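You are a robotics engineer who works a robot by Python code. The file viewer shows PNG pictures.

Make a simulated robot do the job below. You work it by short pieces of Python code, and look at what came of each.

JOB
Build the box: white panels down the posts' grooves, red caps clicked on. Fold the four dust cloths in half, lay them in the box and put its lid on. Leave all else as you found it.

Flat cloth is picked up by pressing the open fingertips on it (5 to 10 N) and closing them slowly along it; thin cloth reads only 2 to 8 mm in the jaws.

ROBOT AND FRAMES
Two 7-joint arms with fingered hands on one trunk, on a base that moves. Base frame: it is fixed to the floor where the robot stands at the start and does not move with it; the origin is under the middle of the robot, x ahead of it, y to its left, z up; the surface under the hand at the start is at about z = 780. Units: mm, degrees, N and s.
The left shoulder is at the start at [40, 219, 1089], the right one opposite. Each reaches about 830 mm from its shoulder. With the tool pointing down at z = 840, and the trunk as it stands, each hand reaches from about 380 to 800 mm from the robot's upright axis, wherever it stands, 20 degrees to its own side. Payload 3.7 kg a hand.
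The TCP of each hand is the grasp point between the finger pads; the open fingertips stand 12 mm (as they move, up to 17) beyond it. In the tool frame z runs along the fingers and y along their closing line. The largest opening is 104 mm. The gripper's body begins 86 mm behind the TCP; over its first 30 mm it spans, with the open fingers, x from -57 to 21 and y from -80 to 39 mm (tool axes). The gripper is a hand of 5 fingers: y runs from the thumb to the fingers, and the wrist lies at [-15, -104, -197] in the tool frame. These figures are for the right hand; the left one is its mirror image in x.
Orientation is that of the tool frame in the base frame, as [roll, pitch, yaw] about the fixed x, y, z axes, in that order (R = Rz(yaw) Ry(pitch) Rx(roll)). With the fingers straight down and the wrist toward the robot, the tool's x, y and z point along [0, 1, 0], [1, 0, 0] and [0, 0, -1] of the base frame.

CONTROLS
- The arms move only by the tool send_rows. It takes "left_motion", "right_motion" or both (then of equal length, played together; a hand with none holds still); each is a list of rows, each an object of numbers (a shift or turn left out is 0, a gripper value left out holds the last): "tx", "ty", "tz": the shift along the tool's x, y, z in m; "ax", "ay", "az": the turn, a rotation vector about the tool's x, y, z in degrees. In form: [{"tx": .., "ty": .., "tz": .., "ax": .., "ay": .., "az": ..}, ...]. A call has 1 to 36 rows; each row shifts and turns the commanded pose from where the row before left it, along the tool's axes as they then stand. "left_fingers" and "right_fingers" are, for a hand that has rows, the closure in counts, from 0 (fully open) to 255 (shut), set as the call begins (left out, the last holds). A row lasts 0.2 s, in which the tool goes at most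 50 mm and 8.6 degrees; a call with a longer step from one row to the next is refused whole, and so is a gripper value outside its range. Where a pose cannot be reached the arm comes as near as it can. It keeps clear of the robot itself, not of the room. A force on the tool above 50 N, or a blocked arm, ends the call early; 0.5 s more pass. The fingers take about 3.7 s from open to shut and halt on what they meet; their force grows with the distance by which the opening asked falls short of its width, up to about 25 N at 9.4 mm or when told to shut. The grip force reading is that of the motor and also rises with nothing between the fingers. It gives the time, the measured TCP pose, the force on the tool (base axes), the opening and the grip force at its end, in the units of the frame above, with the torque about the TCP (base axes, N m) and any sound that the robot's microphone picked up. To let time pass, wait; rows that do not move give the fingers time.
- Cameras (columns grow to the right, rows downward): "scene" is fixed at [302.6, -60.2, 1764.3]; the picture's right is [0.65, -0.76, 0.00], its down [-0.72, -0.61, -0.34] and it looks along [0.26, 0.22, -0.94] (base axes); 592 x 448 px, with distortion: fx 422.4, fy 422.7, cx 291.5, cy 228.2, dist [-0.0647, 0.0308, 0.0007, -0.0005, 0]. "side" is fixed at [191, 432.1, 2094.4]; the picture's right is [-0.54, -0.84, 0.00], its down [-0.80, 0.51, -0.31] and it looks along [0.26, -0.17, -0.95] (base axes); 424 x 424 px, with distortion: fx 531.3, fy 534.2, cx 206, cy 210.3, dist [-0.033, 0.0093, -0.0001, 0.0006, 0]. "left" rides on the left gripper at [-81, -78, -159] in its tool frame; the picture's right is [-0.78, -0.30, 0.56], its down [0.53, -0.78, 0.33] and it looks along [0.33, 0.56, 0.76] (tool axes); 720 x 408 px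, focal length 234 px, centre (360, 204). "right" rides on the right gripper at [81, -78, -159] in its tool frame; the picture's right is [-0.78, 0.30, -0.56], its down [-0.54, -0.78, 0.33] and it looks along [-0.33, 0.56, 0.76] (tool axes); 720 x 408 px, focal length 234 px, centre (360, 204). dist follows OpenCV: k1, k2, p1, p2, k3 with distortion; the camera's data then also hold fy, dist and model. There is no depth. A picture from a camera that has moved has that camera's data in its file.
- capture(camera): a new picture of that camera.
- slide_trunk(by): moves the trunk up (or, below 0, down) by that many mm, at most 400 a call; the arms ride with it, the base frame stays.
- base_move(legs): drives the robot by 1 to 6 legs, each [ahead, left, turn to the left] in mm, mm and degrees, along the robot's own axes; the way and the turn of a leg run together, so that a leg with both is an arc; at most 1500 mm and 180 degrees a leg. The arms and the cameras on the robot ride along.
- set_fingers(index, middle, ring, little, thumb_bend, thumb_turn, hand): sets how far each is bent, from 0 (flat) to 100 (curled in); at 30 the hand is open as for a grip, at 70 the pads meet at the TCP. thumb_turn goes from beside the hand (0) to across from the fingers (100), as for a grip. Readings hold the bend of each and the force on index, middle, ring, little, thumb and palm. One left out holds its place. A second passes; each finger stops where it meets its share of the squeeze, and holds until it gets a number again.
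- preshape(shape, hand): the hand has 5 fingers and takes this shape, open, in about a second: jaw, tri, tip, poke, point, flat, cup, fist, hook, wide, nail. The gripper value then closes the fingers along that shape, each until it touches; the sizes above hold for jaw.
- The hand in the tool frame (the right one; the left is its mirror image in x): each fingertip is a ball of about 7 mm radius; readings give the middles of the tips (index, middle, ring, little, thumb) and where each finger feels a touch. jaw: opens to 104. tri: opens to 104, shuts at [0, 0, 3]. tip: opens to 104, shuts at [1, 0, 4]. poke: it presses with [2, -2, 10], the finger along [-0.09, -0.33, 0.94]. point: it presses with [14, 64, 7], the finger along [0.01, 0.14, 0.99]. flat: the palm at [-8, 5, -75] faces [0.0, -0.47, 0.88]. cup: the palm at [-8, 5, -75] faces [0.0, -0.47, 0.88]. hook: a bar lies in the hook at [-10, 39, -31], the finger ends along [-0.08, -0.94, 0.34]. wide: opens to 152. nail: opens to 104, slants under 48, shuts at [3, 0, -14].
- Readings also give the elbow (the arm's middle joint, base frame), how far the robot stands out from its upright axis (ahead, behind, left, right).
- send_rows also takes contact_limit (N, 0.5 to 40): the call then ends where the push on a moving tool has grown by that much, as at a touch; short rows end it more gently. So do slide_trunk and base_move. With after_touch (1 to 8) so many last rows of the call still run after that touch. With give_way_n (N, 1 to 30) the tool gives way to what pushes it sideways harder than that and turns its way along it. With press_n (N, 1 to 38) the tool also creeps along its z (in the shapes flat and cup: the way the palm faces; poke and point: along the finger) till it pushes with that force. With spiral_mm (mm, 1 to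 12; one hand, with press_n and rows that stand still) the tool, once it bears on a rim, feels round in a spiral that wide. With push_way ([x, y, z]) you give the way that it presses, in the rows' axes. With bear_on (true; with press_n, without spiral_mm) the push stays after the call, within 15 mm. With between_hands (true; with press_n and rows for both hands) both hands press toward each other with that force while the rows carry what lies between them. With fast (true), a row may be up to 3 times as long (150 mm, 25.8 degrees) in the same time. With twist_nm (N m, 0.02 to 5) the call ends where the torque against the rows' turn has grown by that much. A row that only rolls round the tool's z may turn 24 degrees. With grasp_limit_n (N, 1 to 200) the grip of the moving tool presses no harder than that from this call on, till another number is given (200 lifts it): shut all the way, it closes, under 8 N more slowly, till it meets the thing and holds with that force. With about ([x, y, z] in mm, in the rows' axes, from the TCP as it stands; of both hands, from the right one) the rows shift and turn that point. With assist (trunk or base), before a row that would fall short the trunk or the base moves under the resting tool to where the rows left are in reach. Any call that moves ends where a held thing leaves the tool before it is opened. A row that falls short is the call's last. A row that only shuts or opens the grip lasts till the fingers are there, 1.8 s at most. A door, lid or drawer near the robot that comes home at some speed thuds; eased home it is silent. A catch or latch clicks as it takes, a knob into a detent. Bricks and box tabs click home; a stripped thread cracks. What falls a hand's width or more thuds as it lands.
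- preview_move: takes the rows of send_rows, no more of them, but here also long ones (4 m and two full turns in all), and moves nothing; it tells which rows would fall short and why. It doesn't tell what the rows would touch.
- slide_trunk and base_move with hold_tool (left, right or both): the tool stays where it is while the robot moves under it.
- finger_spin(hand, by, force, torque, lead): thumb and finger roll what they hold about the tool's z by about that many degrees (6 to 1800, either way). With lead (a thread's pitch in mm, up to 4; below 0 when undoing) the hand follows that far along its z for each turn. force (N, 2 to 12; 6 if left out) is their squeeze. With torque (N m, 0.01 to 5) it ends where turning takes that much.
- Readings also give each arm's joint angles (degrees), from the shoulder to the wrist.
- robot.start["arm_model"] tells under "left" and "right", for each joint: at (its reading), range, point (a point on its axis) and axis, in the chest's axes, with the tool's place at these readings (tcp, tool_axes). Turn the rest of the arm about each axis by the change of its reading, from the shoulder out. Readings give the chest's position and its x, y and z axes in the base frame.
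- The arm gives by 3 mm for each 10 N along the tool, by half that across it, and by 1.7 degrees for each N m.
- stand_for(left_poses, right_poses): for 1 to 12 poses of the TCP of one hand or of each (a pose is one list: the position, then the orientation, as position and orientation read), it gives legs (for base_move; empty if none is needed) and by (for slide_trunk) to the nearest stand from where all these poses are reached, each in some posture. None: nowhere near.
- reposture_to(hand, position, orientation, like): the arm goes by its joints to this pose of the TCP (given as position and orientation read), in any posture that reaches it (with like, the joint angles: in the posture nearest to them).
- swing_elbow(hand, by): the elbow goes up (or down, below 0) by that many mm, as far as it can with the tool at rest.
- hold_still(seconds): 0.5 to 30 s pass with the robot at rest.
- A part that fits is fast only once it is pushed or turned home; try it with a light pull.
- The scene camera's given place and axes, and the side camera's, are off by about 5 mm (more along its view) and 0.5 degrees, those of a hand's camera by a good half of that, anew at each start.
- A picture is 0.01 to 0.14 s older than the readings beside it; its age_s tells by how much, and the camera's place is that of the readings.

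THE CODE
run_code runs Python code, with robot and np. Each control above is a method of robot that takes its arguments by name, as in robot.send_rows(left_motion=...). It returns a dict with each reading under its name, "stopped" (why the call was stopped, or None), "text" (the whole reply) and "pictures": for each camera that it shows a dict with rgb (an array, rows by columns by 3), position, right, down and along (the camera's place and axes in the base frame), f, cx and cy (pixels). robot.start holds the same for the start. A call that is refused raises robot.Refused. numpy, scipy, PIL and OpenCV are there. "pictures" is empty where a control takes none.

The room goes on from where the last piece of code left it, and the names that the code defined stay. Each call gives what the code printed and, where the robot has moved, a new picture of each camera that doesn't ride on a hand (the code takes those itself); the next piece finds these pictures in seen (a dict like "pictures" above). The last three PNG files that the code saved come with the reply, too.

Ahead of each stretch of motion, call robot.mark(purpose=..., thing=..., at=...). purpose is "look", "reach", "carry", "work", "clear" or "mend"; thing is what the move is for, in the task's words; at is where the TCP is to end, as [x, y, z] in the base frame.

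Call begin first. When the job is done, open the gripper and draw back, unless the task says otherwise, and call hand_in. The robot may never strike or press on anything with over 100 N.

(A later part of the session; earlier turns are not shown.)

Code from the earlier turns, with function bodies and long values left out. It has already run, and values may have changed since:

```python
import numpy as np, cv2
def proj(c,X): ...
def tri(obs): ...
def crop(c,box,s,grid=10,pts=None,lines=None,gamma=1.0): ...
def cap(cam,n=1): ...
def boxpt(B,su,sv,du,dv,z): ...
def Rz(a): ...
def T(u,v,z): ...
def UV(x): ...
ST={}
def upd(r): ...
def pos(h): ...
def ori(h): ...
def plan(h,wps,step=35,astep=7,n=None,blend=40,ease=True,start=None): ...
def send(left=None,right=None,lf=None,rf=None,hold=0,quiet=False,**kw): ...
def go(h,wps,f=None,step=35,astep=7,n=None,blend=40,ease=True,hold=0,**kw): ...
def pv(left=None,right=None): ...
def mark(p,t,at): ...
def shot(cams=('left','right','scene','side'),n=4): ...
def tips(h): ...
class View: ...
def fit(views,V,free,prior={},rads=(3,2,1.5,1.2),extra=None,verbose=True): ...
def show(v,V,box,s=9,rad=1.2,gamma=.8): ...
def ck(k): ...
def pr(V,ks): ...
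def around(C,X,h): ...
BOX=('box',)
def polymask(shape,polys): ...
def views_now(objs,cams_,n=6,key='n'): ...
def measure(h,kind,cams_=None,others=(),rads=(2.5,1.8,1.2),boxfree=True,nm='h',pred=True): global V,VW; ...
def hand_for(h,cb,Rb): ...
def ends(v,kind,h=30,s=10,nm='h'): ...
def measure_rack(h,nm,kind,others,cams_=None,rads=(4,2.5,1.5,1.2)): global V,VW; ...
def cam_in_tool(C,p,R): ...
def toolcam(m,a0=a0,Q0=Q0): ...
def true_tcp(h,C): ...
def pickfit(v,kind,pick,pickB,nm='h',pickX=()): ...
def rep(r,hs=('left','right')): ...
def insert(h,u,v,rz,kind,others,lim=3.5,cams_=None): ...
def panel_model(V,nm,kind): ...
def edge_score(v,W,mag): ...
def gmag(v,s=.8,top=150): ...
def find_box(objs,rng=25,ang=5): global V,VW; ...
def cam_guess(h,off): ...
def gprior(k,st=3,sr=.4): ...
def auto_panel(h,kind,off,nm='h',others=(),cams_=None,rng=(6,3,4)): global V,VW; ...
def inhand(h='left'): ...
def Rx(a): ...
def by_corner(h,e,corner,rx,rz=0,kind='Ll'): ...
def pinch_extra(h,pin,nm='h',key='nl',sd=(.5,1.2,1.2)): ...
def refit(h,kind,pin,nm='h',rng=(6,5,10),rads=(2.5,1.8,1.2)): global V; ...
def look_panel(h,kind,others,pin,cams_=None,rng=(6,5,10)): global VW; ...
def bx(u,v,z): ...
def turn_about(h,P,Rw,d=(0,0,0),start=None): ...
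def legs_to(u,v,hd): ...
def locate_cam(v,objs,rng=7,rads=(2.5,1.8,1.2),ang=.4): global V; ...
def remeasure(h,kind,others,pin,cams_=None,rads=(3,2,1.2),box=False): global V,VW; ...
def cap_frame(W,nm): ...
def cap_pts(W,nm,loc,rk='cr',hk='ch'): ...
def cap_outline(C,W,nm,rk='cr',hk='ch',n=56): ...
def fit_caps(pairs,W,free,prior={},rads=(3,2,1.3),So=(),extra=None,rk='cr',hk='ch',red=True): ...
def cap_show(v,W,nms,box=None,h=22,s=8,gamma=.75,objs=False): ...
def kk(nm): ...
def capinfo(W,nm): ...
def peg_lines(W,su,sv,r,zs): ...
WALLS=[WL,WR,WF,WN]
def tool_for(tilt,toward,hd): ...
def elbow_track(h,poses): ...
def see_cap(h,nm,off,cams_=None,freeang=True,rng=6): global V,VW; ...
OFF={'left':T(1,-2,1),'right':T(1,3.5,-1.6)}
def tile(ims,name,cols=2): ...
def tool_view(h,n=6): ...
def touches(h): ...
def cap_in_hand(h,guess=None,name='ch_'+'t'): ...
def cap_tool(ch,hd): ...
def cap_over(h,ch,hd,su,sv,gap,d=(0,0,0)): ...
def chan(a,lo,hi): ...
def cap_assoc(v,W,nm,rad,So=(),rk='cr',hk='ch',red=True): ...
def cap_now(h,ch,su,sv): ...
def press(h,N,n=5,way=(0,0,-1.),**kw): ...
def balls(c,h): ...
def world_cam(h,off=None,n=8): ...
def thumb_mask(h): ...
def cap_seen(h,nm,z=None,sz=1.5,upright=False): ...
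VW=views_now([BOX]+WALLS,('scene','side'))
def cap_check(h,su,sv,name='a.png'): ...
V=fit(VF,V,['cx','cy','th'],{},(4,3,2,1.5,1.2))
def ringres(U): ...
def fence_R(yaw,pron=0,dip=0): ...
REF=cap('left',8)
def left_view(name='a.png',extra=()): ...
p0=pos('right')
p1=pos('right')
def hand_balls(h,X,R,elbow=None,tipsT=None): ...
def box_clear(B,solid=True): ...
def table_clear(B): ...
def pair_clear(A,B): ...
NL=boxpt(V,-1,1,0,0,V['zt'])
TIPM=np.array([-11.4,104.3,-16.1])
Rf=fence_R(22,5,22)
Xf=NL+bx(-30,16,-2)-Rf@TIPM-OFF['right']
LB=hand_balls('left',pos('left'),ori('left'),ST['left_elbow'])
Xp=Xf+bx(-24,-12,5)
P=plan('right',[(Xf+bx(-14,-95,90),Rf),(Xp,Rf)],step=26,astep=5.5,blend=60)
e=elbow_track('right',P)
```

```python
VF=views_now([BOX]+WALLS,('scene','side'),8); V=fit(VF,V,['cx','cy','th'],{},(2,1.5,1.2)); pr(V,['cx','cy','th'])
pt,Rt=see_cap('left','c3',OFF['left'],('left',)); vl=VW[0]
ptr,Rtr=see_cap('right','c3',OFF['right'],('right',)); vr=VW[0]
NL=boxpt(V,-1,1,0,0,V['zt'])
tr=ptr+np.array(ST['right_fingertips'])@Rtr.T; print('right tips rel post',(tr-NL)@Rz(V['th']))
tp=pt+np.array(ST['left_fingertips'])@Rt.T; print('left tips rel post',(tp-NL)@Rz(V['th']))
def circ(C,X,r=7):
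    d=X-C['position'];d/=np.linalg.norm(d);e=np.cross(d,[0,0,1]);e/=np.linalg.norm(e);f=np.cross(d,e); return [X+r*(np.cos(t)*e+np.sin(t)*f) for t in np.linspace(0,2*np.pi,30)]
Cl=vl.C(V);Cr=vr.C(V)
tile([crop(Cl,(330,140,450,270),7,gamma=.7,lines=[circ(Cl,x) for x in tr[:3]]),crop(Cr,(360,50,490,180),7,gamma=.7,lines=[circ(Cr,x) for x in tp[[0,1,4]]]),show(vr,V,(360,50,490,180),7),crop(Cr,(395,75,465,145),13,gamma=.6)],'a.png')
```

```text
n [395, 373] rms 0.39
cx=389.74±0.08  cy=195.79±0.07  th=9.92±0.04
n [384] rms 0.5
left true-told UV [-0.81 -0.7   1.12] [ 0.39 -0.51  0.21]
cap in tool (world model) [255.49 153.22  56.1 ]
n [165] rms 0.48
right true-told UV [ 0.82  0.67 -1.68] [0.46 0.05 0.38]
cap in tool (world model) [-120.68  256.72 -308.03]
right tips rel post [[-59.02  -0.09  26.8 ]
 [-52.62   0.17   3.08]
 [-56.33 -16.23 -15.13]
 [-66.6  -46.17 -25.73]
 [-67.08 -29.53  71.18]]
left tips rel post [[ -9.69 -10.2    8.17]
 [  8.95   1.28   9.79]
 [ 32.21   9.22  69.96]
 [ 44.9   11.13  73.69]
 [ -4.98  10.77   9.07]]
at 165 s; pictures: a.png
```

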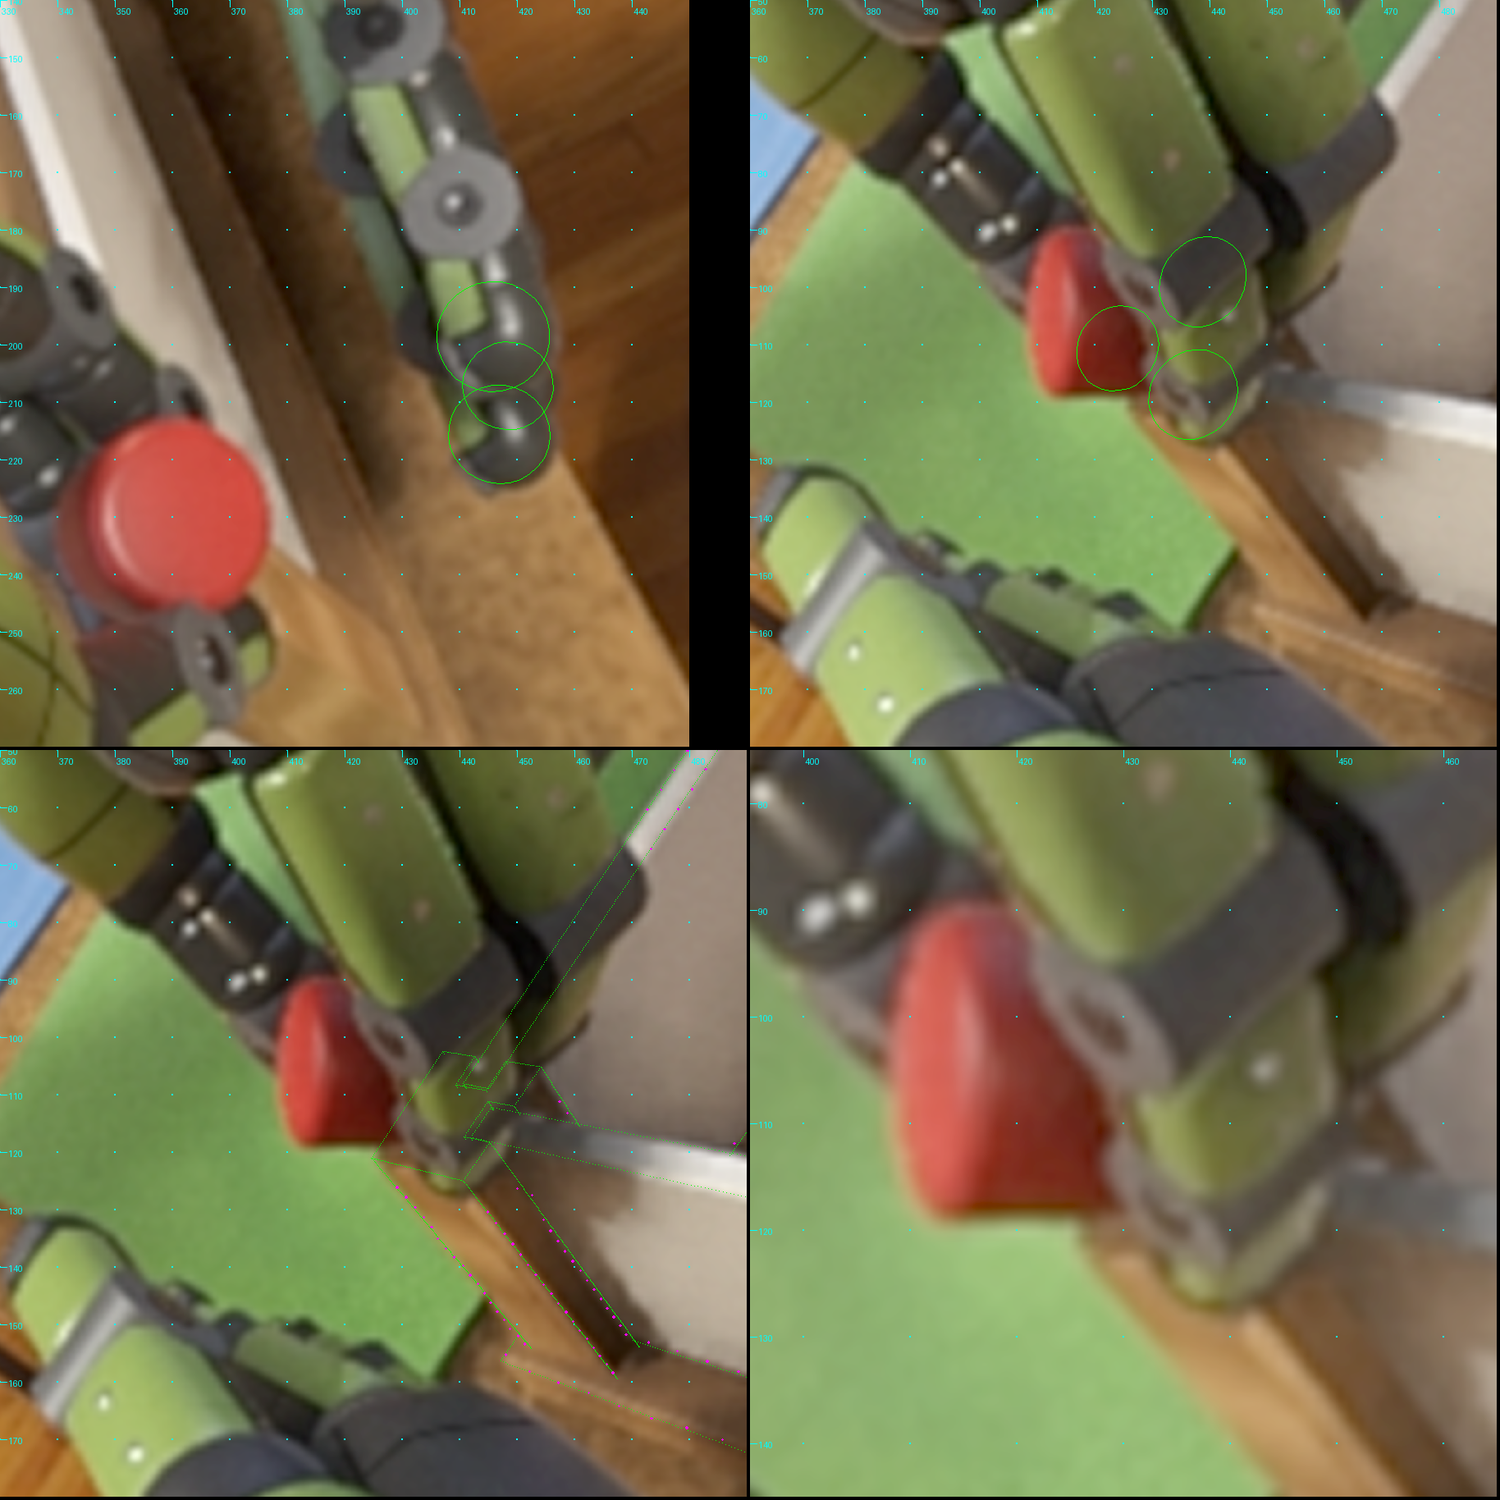

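```python
Xf=pos('right')+bx(27,14,-3); mark('mend','red cap',Xf)
B=hand_balls('right',Xf+OFF['right'],ori('right'),ST['right_elbow']); print(box_clear(B),pair_clear(B,hand_balls('left',pt,Rt,ST['left_elbow'])))
r=go('right',[(Xf,None)],step=5,contact_limit=3)
def both_views(name='a.png'):
    global Cl,Cr
    Cl=world_cam('left');Cr=world_cam('right'); NL=boxpt(V,-1,1,0,0,V['zt'])
    for h in('left','right'): print(h,'tips rel post',((tips(h)+OFF[h]-NL)@Rz(V['th']))[[0,1,4]].round(1).tolist(),ST[h+'_force'],ST[h+'_finger forces'],ST[h+'_bend'])
    tile([crop(Cl,(320,180,420,280),9,gamma=.65),crop(Cr,around(Cr,NL+bx(-10,0,15),45),10,gamma=.65)],name)
both_views()
```

```text
5.893691255383034 5.8980398499482405
t=167.1 right p=[166.4 277.1 902.4] uv=[207.7  247.66] head=48.92 z=[-0.779, 0.577, -0.247] F=[-0.3, 0.7, -0.6] M=[0.01, -0.08, 0.14] w=0.0 gf=0.0 ff=[0.0, 0.1, 0.0, 0.0, 0.1, 0.0] q=[40.8, 30.0, -65.2, 126.9, -107.7, 44.1, -104.2]
  > left_touch: [[-10.4, 12.7, 10.7], [8.2, 0.7, 3.8], -, -, [-0.6, -7.9, 2.7]]
  > right joints allow a turn about the tool's z of: [360.0, -20.0]
  elbow right [ 207.91 -234.31  881.  ]
left tips rel post [[-9.6, -10.1, 8.3], [9.1, 1.3, 9.7], [-4.8, 10.9, 9.1]] [-0.2, 0.1, 4.8] [13.2, 12.2, 0.0, 0.1, 20.1, 0.0] [66.0, 73.0, 100.0, 100.0, 66.0, 100.0]
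right tips rel post [[-31.2, 13.0, 23.6], [-24.9, 13.0, -0.2], [-39.5, -16.0, 68.2]] [-0.3, 0.7, -0.6] [0.0, 0.1, 0.0, 0.0, 0.1, 0.0] [1.0, 0.0, 0.0, 0.0, 32.0, 0.0]
at 167 s; pictures: scene, side, a.png
```

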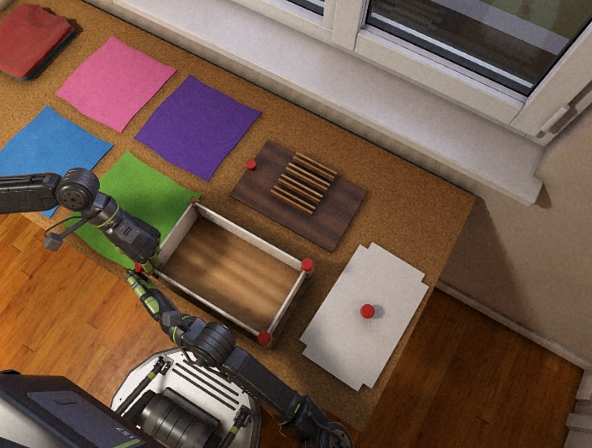

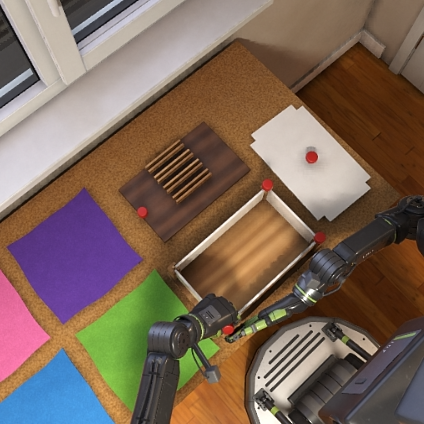

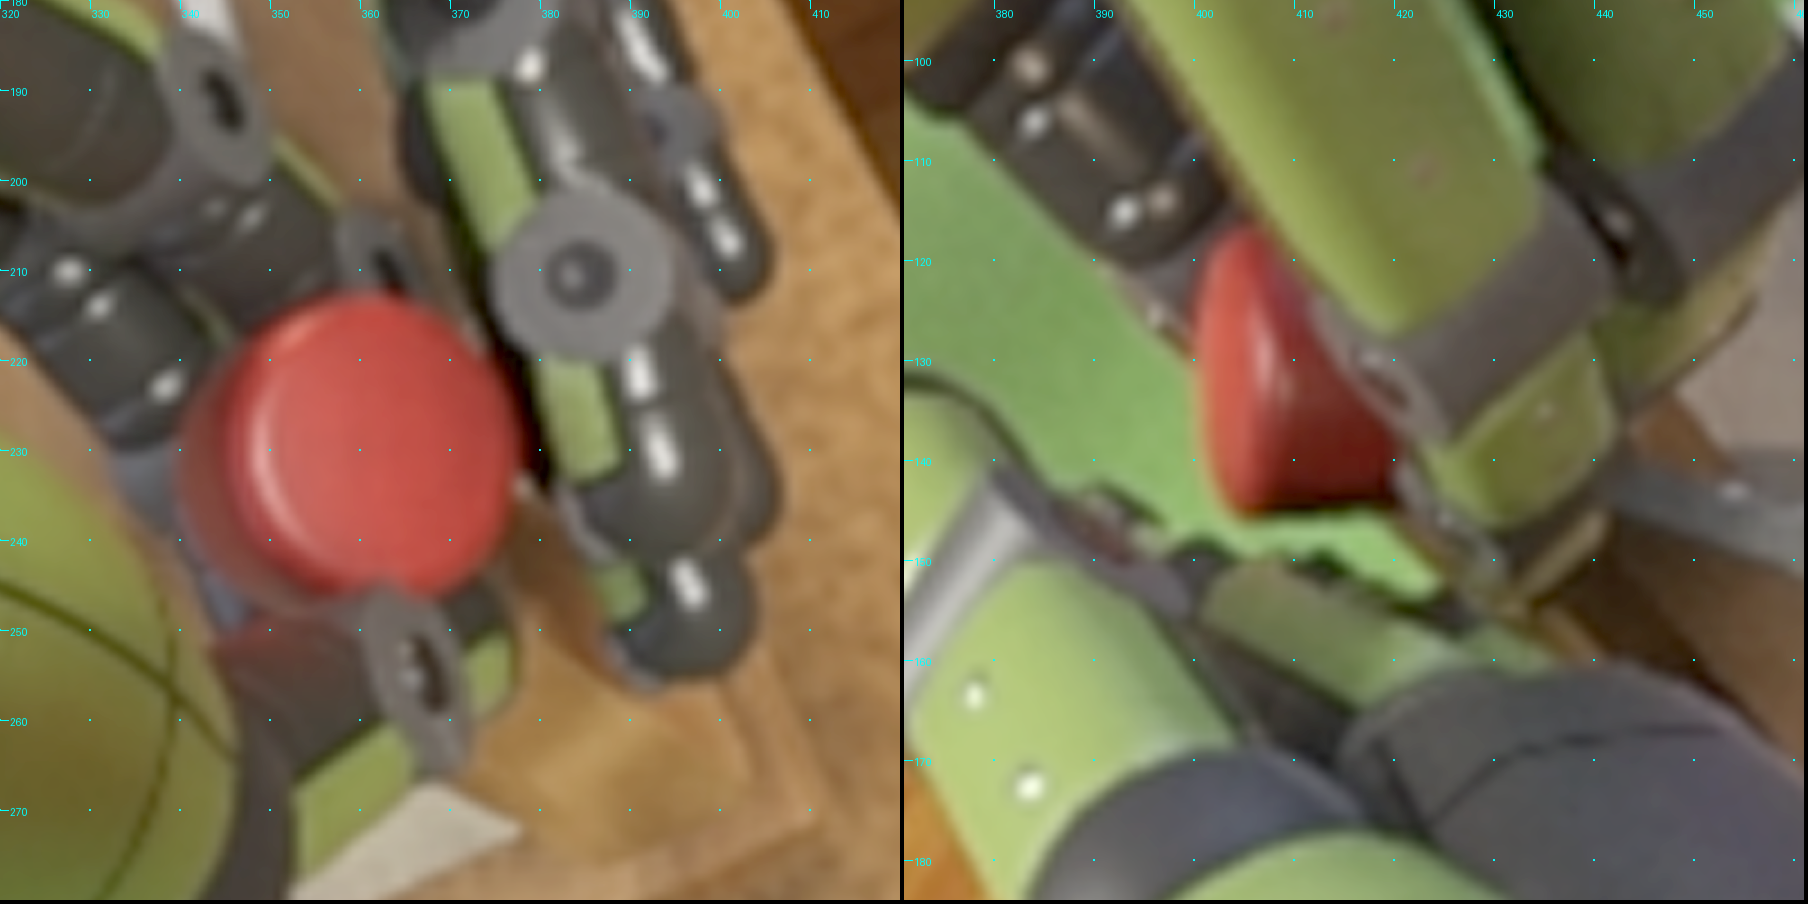

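```python
mark('mend','red cap',pos('left'))
r=upd(robot.set_fingers(hand='left',index=65,middle=68,thumb_bend=65)); rep(r,('left',))
both_views()
```

```text
t=168.4 left p=[275.4 333.9 875.6] uv=[324.24 286.71] head=-79.67 z=[-0.126, -0.065, -0.99] F=[0.9, -0.8, 8.4] M=[-0.01, -0.07, 0.07] w=11.6 gf=7.5 ff=[5.1, 9.8, 0.0, 0.0, 0.1, 0.1] q=[90.1, 61.9, -95.0, 114.8, 120.5, -59.9, -44.4]
  > left_mean force: [-0.16, 1.95, 7.43]
  > left_touch: [[-11.0, 15.7, 12.2], [10.8, 5.2, 7.4], -, -, -]
  > right_mean force: [-0.34, 0.75, -0.57]
  elbow left [ 167.39  616.4  1089.2 ]
left tips rel post [[-10.2, -14.2, 8.8], [7.6, -5.6, 9.1], [-1.4, 12.5, 11.0]] [0.9, -0.8, 8.4] [5.1, 9.8, 0.0, 0.0, 0.1, 0.1] [62.0, 70.0, 100.0, 100.0, 65.0, 100.0]
right tips rel post [[-31.7, 12.8, 23.5], [-25.0, 12.8, -1.2], [-39.9, -16.2, 68.1]] [-0.3, 0.8, -0.5] [0.1, 0.1, 0.0, 0.0, 0.0, 0.1] [1.0, 0.0, 0.0, 0.0, 32.0, 0.0]
at 169 s; pictures: scene, side, a.png
```

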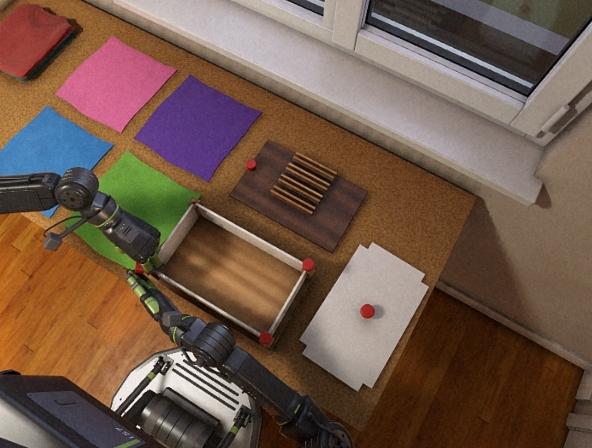

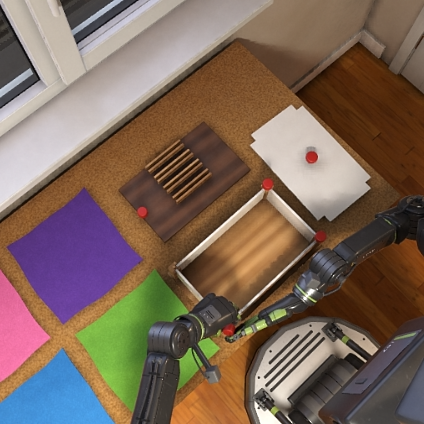

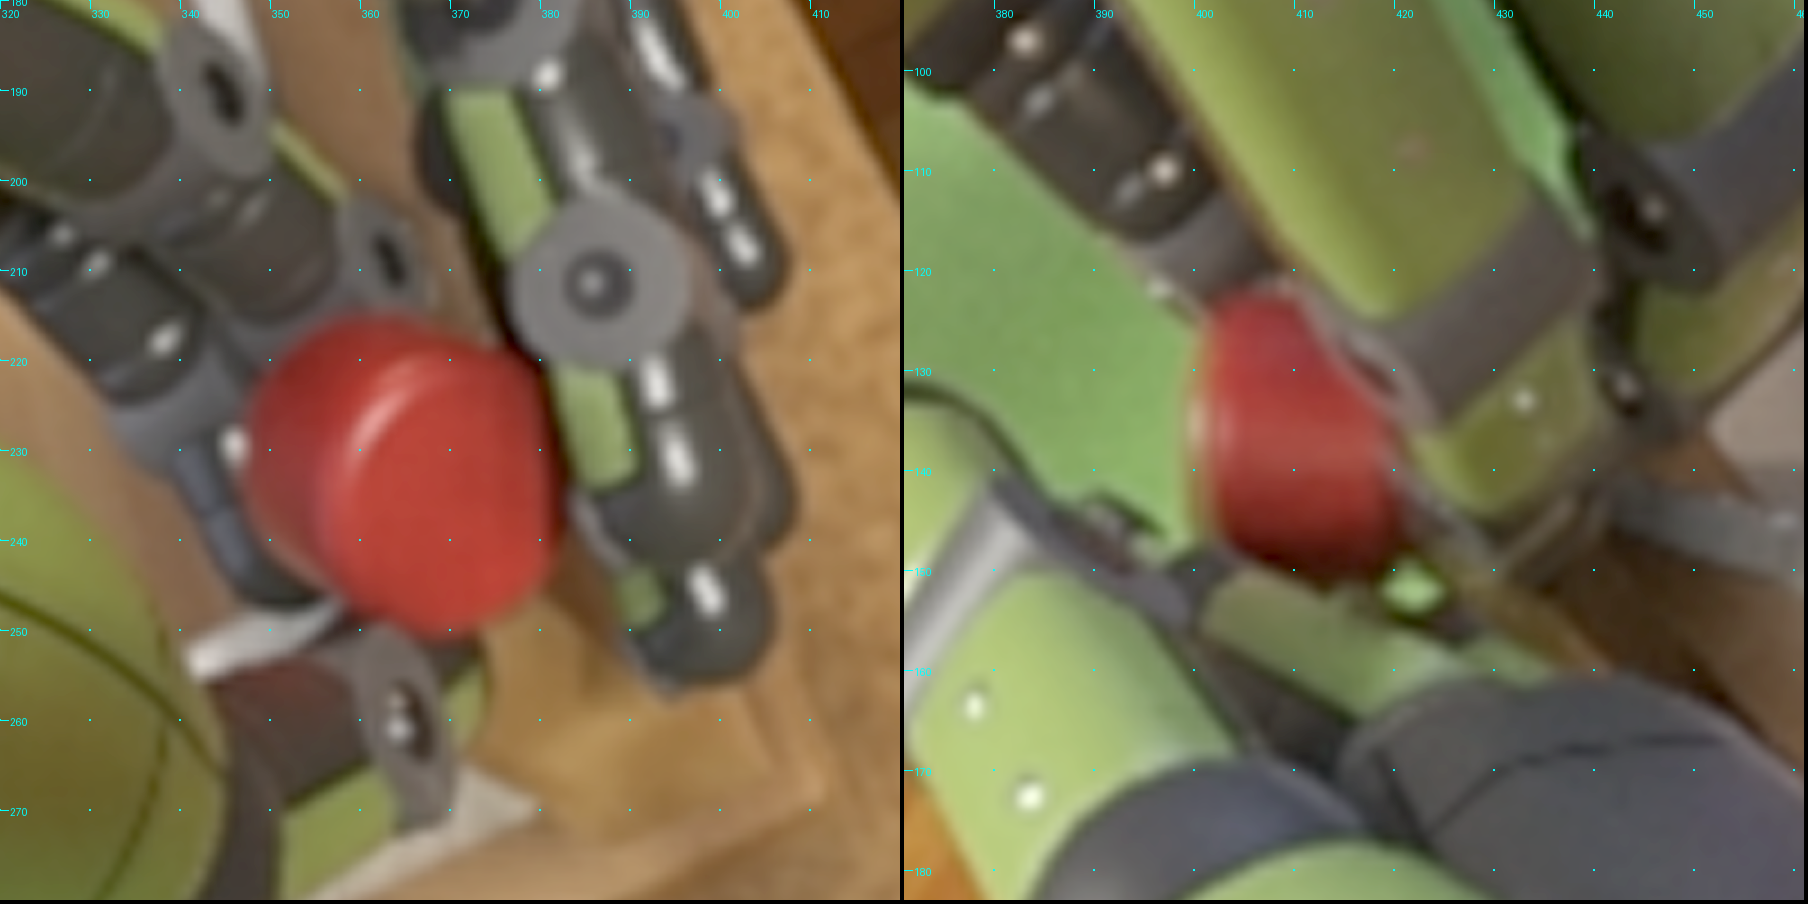

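```python
VF=views_now([BOX]+WALLS,('scene','side'),8); V=fit(VF,V,['cx','cy','th'],{},(2,1.5,1.2)); pr(V,['cx','cy','th'])
pt,Rt=see_cap('left','c3',OFF['left'],('left',)); vl=VW[0]
ptr,Rtr=see_cap('right','c3',OFF['right'],('right',)); vr=VW[0]
NL=boxpt(V,-1,1,0,0,V['zt'])
wl=View('l',vl.cam,[],polymask((408,720),[[(379,218),(383,236),(395,236),(390,210)]]),vl.camkey)
wr=View('r',vr.cam,[],polymask((408,720),[[(409,120),(414,128),(419,135),(420,142),(424,146),(440,130),(420,110)],[(398,147),(405,147),(412,150),(425,153),(425,165),(398,160)]]),vr.camkey)
X,e=tri([(wl.C(V),(364.5,232.5)),(wr.C(V),(410.5,136))]); print('centre',(X-NL)@Rz(V['th']),e)
a0=bx(-.6,.7,.38);W=dict(V);W.update(zip(kk('m'),[*X,a0[0]/a0[2],a0[1]/a0[2]]))
def ringres(U):
    t=np.linspace(0,2*np.pi,360); P_=cap_pts(U,'m',np.c_[t,np.ones(360),np.full(360,.9)]); p=proj(wl.C(U),P_); p2=proj(wr.C(U),P_)
    return [np.linalg.norm(p-q,axis=1).min()/.4 for q in[(359,228.5),(362,224.5),(366,221),(356.5,236),(357,242)]]+[np.linalg.norm(p2-q,axis=1).min()/.4 for q in[(400.8,135),(401.3,129),(401.5,142)]]
W=fit_caps([(wl,'m'),(wr,'m')],W,kk('m'),{},rads=(4,3,2,1.3),extra=ringres); capinfo(W,'m')
cm,Rm_=cap_frame(W,'m')
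print('cap rel post (box axes)',Rz(-V['th'])@(cm-NL),'axis',(Rz(-V['th'])@Rm_[:,2]).round(2))
tp=pt+np.array(ST['left_fingertips'])@Rt.T; tr=ptr+np.array(ST['right_fingertips'])@Rtr.T
print('left tips',((tp-NL)@Rz(V['th']))[[0,1,4]],'right tips',((tr-NL)@Rz(V['th']))[:3])
d=(np.r_[tp[[0,1,4]],tr[:2]]-cm)@Rm_; print('tips in cap frame r,z',np.c_[np.hypot(d[:,0],d[:,1]),d[:,2]])
t=np.linspace(0,2*np.pi,72); pts=np.concatenate([cap_pts(W,'m',np.c_[t,np.full(72,s),np.full(72,s*b)]) for s in(1,-1) for b in(0,.5,1,1.5)]); q=(pts-NL)@Rz(V['th'])
print('outermost',q[q[:,0].argmin()],'lowest',q[q[:,2].argmin()],'highest',q[q[:,2].argmax()])
tile([cap_show(w,W,'m',h=30,s=12) for w in(wl,wr)]+[cap_show(View(v.key,v.cam,[],v.mask*0,v.camkey),W,'m',h=15,s=24) for v in VF],'a.png',2)
```

```text
n [393, 344] rms 0.41
cx=389.70±0.08  cy=193.52±0.08  th=10.27±0.04
n [277] rms 0.56
left true-told UV [-1.38 -1.15  0.89] [ 0.37 -0.85 -0.03]
cap in tool (world model) [255.43 151.96  60.81]
n [115] rms 0.35
right true-told UV [ 0.56 -0.82  1.94] [-0.24  0.5   0.86]
cap in tool (world model) [-125.98  228.16 -300.2 ]
centre [-11.08   4.72  24.45] [ 0.28 -0.1   0.1  -0.31]
n [56, 29] rms 1.08
m centre UV [309.22 285.74 888.97] tilt 59.6 toward 121 (UV) sd [0.08 0.07 0.1  0.03 0.03]
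cap rel post (box axes) [-12.9    5.65  23.8 ] axis [-0.43  0.75  0.51]
left tips [[ -9.47 -11.75   8.36]
 [  8.37  -3.32   8.91]
 [ -0.49  14.86  10.8 ]] right tips [[-31.33  15.52  26.2 ]
 [-24.85  15.49   1.43]
 [-29.    -1.07 -15.58]]
tips in cap frame r,z [[  7.54 -22.28]
 [ 14.32 -23.45]
 [ 19.55  -5.08]
 [ 12.98  16.56]
 [ 27.18   1.21]]
outermost [-27.78   7.52  25.11] lowest [-11.94   4.98   8.8 ] highest [-13.38   6.6   38.82]
at 170 s; pictures: a.png
```

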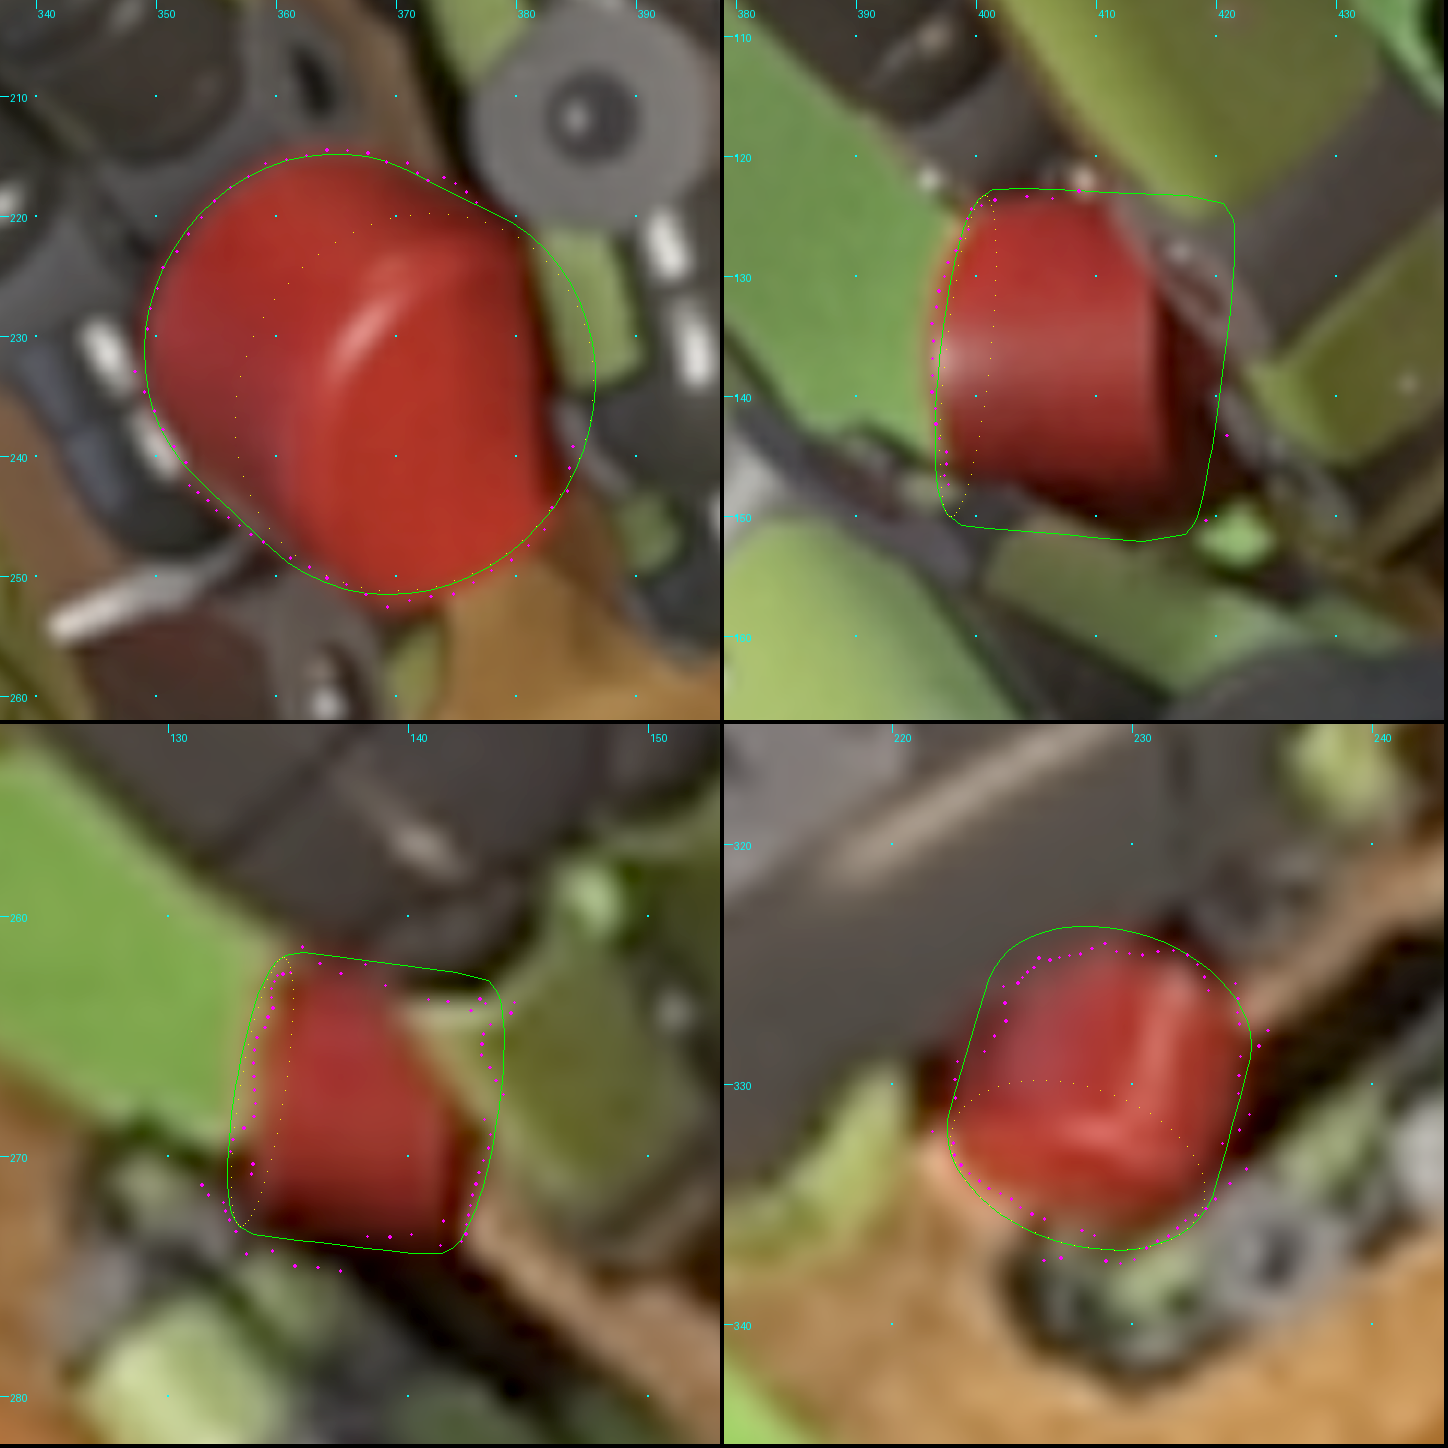

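```python
import time
time.sleep(2.5)
def cap_fit2(W,ringL=(),ringR=(),mL=(),mR=(),guess=None,rads=(4,3,2,1.3)):
    global wl,wr,cm,Rm_
    wl=View('l',world_cam('left'),[],polymask((408,720),list(mL)) if mL else np.zeros((408,720),np.uint8),'none')
    wr=View('r',world_cam('right'),[],polymask((408,720),list(mR)) if mR else np.zeros((408,720),np.uint8),'none')
both_views()
I=shot(('scene','side'),6)
tile([crop(I['scene'],(115,245,165,295),14,gamma=.7),crop(I['side'],(205,305,255,355),14,gamma=.7)],'b.png')
```

```text
left tips rel post [[-9.5, -11.8, 8.6], [8.3, -3.3, 8.8], [-0.5, 14.9, 10.8]] [0.9, -0.8, 8.4] [5.1, 9.8, 0.0, 0.0, 0.1, 0.1] [62.0, 70.0, 100.0, 100.0, 65.0, 100.0]
right tips rel post [[-30.5, 14.3, 27.1], [-23.8, 14.2, 2.4], [-38.9, -14.7, 71.7]] [-0.3, 0.8, -0.5] [0.1, 0.1, 0.0, 0.0, 0.0, 0.1] [1.0, 0.0, 0.0, 0.0, 32.0, 0.0]
at 170 s; pictures: a.png, b.png
```

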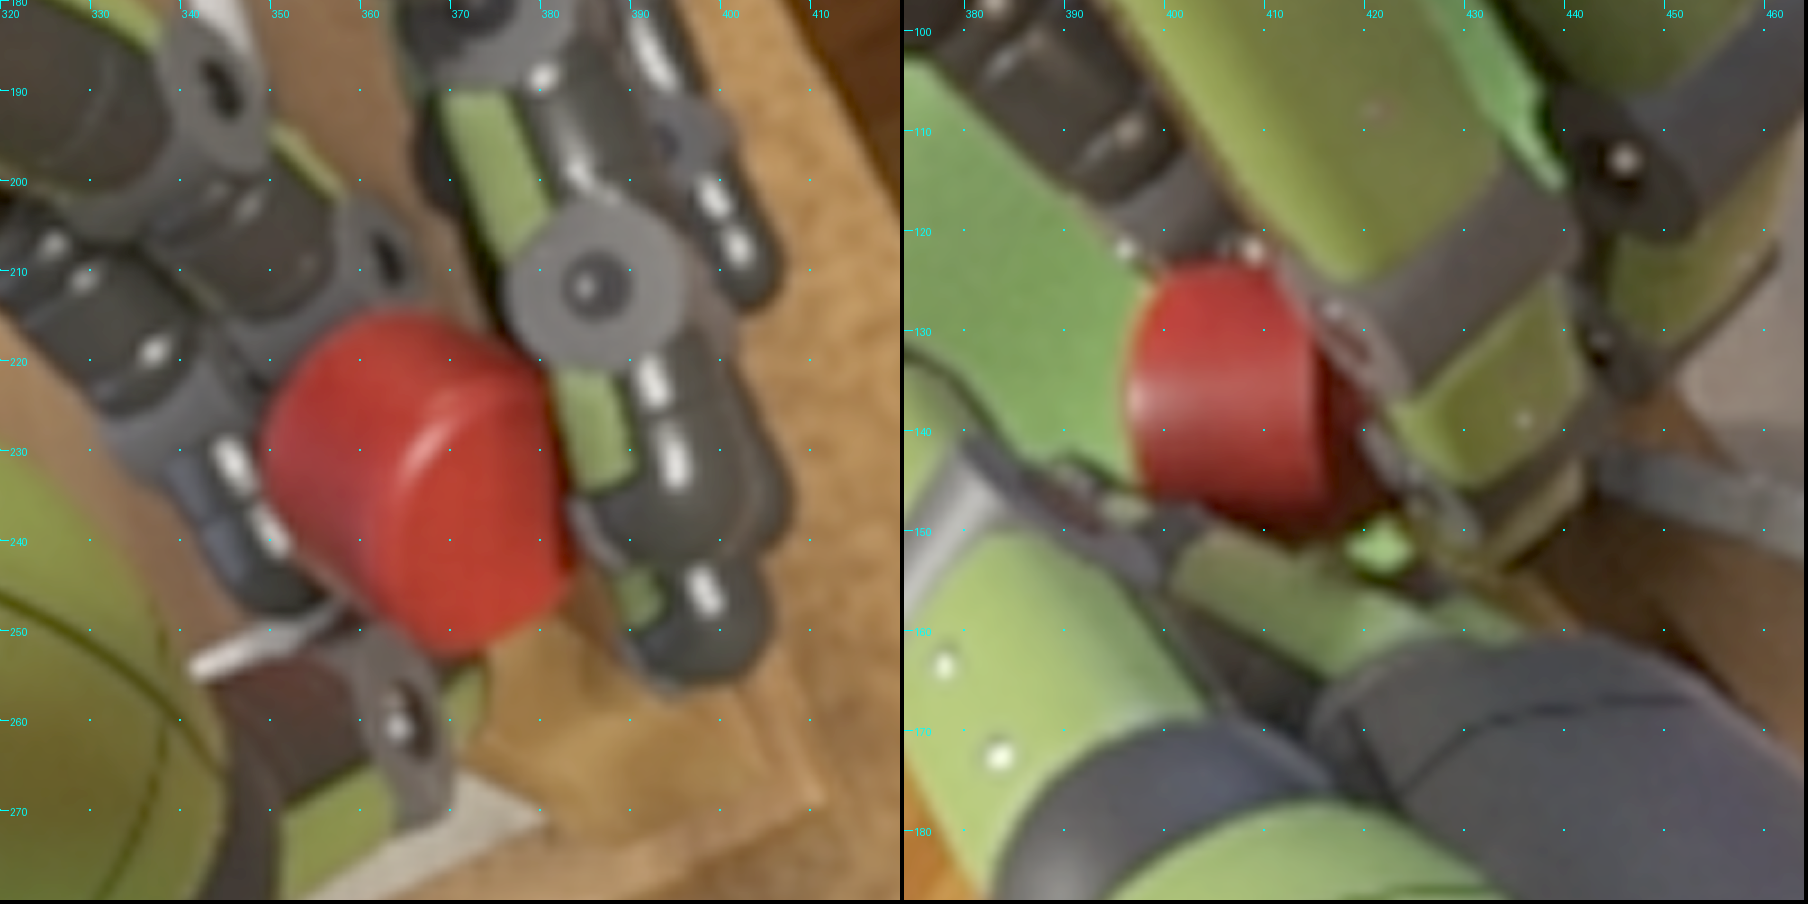

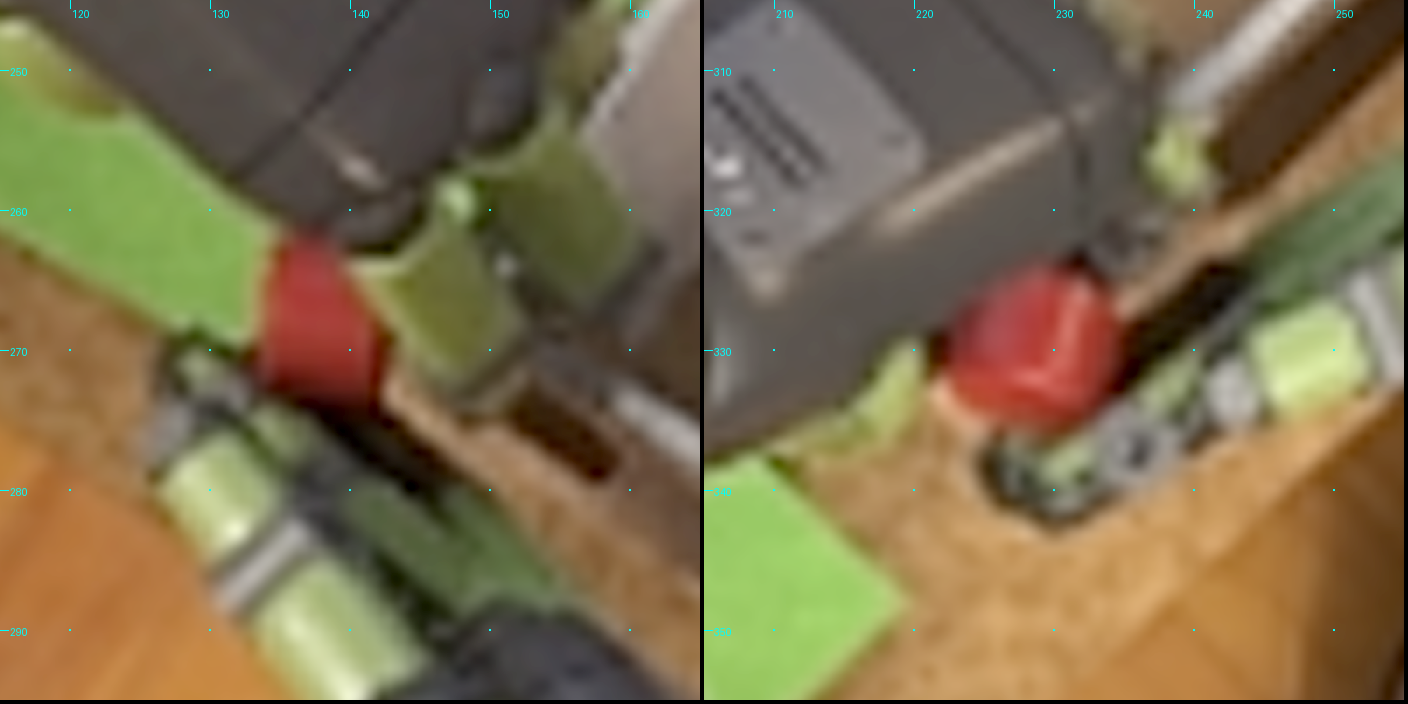

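```python
OFF['right']=T(.7,0,0.3)
def cap_fit2(c0,a0,ringL=(),ringR=(),botR=(),mL=(),mR=(),rads=(3,2,1.3)):
    global wl,wr,cm,Rm_,W
    wl=View('l',world_cam('left'),[],polymask((408,720),list(mL)) if mL else np.zeros((408,720),np.uint8),'none')
    wr=View('r',world_cam('right'),[],polymask((408,720),list(mR)) if mR else np.zeros((408,720),np.uint8),'rr')
    W=dict(V);a0=bx(*a0);W.update(zip(kk('m'),[*(NL+bx(*c0)),a0[0]/a0[2],a0[1]/a0[2]]));W.update({k:0. for k in ck('rr')})
    t=np.linspace(0,2*np.pi,360)
    def ringres(U):
        P_=cap_pts(U,'m',np.c_[t,np.ones(360),np.full(360,.9)]);B_=cap_pts(U,'m',np.c_[t,-np.ones(360),np.full(360,-.6)]); o=[]
        for C,PP,Q in((wl.C(U),P_,ringL),(wr.C(U),P_,ringR),(wr.C(U),B_,botR)):
            p=proj(C,PP); o+=[np.linalg.norm(p-q,axis=1).min()/.4 for q in Q]
        return o
    W=fit_caps([(wl,'m'),(wr,'m')],W,kk('m')+ck('rr')[:3],{k:(0,1.5) for k in ck('rr')[:3]},rads=rads,extra=ringres)
    cm,Rm_=cap_frame(W,'m'); a=Rz(-V['th'])@Rm_[:,2]
    print('cap rel post (box axes)',Rz(-V['th'])@(cm-NL),'axis',a.round(2),'tilt %.0f toward %.0f'%(np.degrees(np.arccos(a[2])),np.degrees(np.arctan2(a[1],a[0]))),'right cam shift',[round(W[k],1) for k in ck('rr')[:3]])
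    tp=tips('left')+OFF['left'];tr=tips('right')+OFF['right']
    d=(np.r_[tp[[0,1,4]],tr[:2]]-cm)@Rm_; print('tips in cap frame r,z',np.c_[np.hypot(d[:,0],d[:,1]),d[:,2]].round(1).tolist())
    tt=t[::5]; pts=np.concatenate([cap_pts(W,'m',np.c_[tt,np.full(72,s),np.full(72,s*b)]) for s in(1,-1) for b in(0,.5,1,1.5)]); q=(pts-NL)@Rz(V['th'])
    print('outermost',q[q[:,0].argmin()],'lowest',q[q[:,2].argmin()],'highest',q[q[:,2].argmax()])
    tile([cap_show(w,W,'m',h=30,s=12) for w in(wl,wr)],'a.png',2)
cap_fit2((-13,6,22.5),(-.5,.8,.3),ringL=[(365.5,231.5),(368,228),(373,224.5),(363,239),(363.5,245)],ringR=[(397.3,137),(398,131),(398.2,143)],botR=[(415.3,135),(415.5,141),(415.3,146)],
  mL=[[(378,218),(383,240),(386,244),(395,244),(390,210)]],mR=[[(409,120),(414,128),(414,140),(414,149),(424,152),(440,130),(420,110)],[(396,146),(405,147),(412,150),(425,153),(425,165),(396,160)]])
```

```text
n [52, 22] rms 1.02
cap rel post (box axes) [-13.17   5.88  23.41] axis [-0.48  0.85  0.22] tilt 77 toward 120 right cam shift [-3.1, 1.1, -1.0]
tips in cap frame r,z [[12.0, -20.0], [17.3, -21.4], [20.0, -1.3], [10.5, 16.6], [25.4, 7.7]]
outermost [-28.14   7.42  23.35] lowest [-11.07   1.99   9.38] highest [-15.17   9.83  37.44]
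at 170 s; pictures: a.png
```

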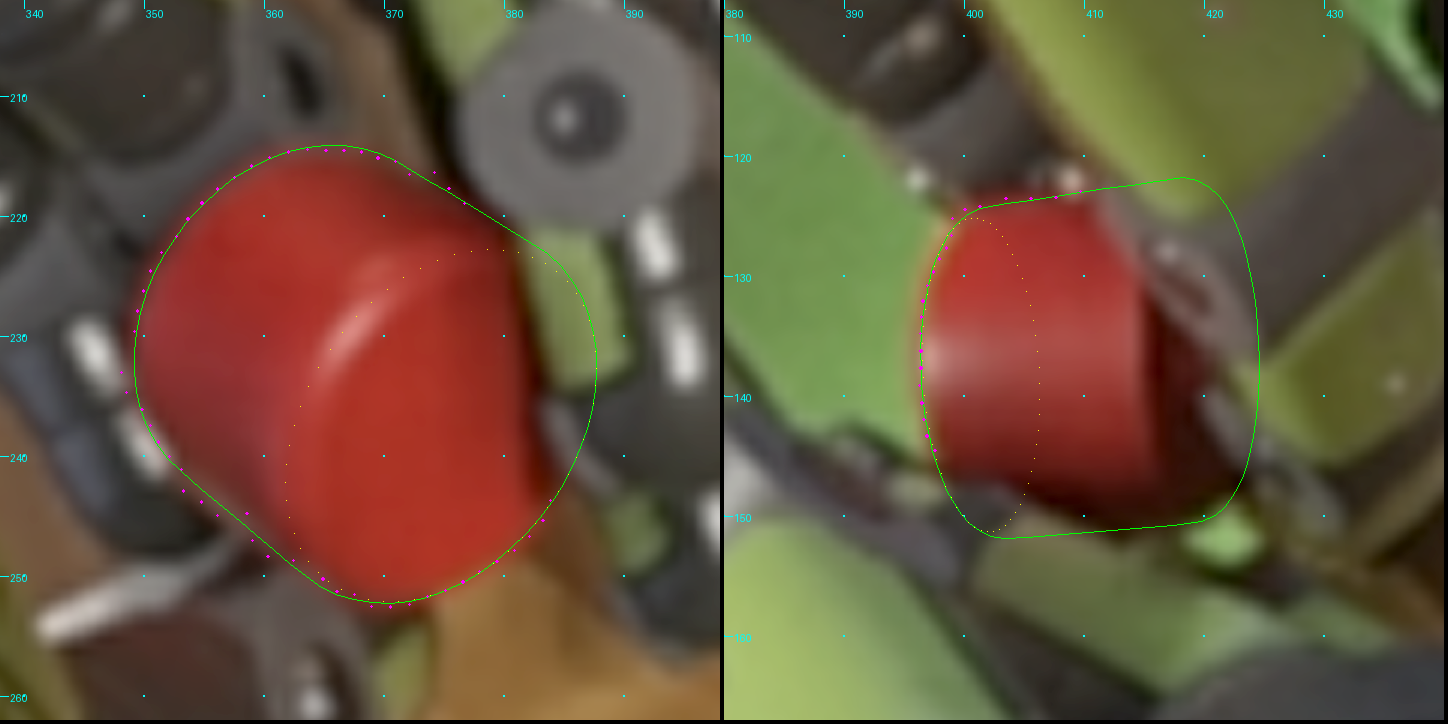

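```python
mark('mend','red cap',pos('left')+[0,0,3])
r=go('left',[(pos('left')+[0,0,5.5],None)],n=4,ease=False,hold=1)
time.sleep(1.5)
both_views()
```

```text
t=171.5 left p=[274.6 334.  876.2] uv=[323.47 286.93] head=-79.89 z=[-0.132, -0.062, -0.989] F=[1.1, 0.0, -0.5] M=[-0.04, -0.01, 0.01] w=11.6 gf=0.7 ff=[0.1, 0.6, 0.1, 0.0, 0.7, 0.0] q=[90.2, 61.7, -94.8, 114.9, 120.7, -60.4, -44.2]
  > left_touch: [-, [0.7, 6.9, 3.7], -, -, [-8.3, -3.4, -4.6]]
  > right_touch: [[8.5, 85.4, -35.7], -, -, -, -]
  > left joints allow a turn about the tool's z of: [160.0, -180.0]
  elbow left [ 167.39  616.4  1089.2 ]
left tips rel post [[-10.4, -14.2, 10.4], [6.3, -5.1, 10.4], [-3.6, 11.0, 13.1]] [1.1, 0.0, -0.5] [0.1, 0.6, 0.1, 0.0, 0.7, 0.0] [61.0, 70.0, 100.0, 100.0, 63.0, 100.0]
right tips rel post [[-30.9, 14.8, 25.9], [-23.1, 15.2, 0.9], [-38.2, -13.7, 70.2]] [-0.9, 0.4, -0.1] [0.7, 0.0, 0.0, 0.1, 0.1, 0.1] [1.0, 0.0, 0.0, 0.0, 32.0, 0.0]
at 172 s; pictures: scene, side, a.png
```

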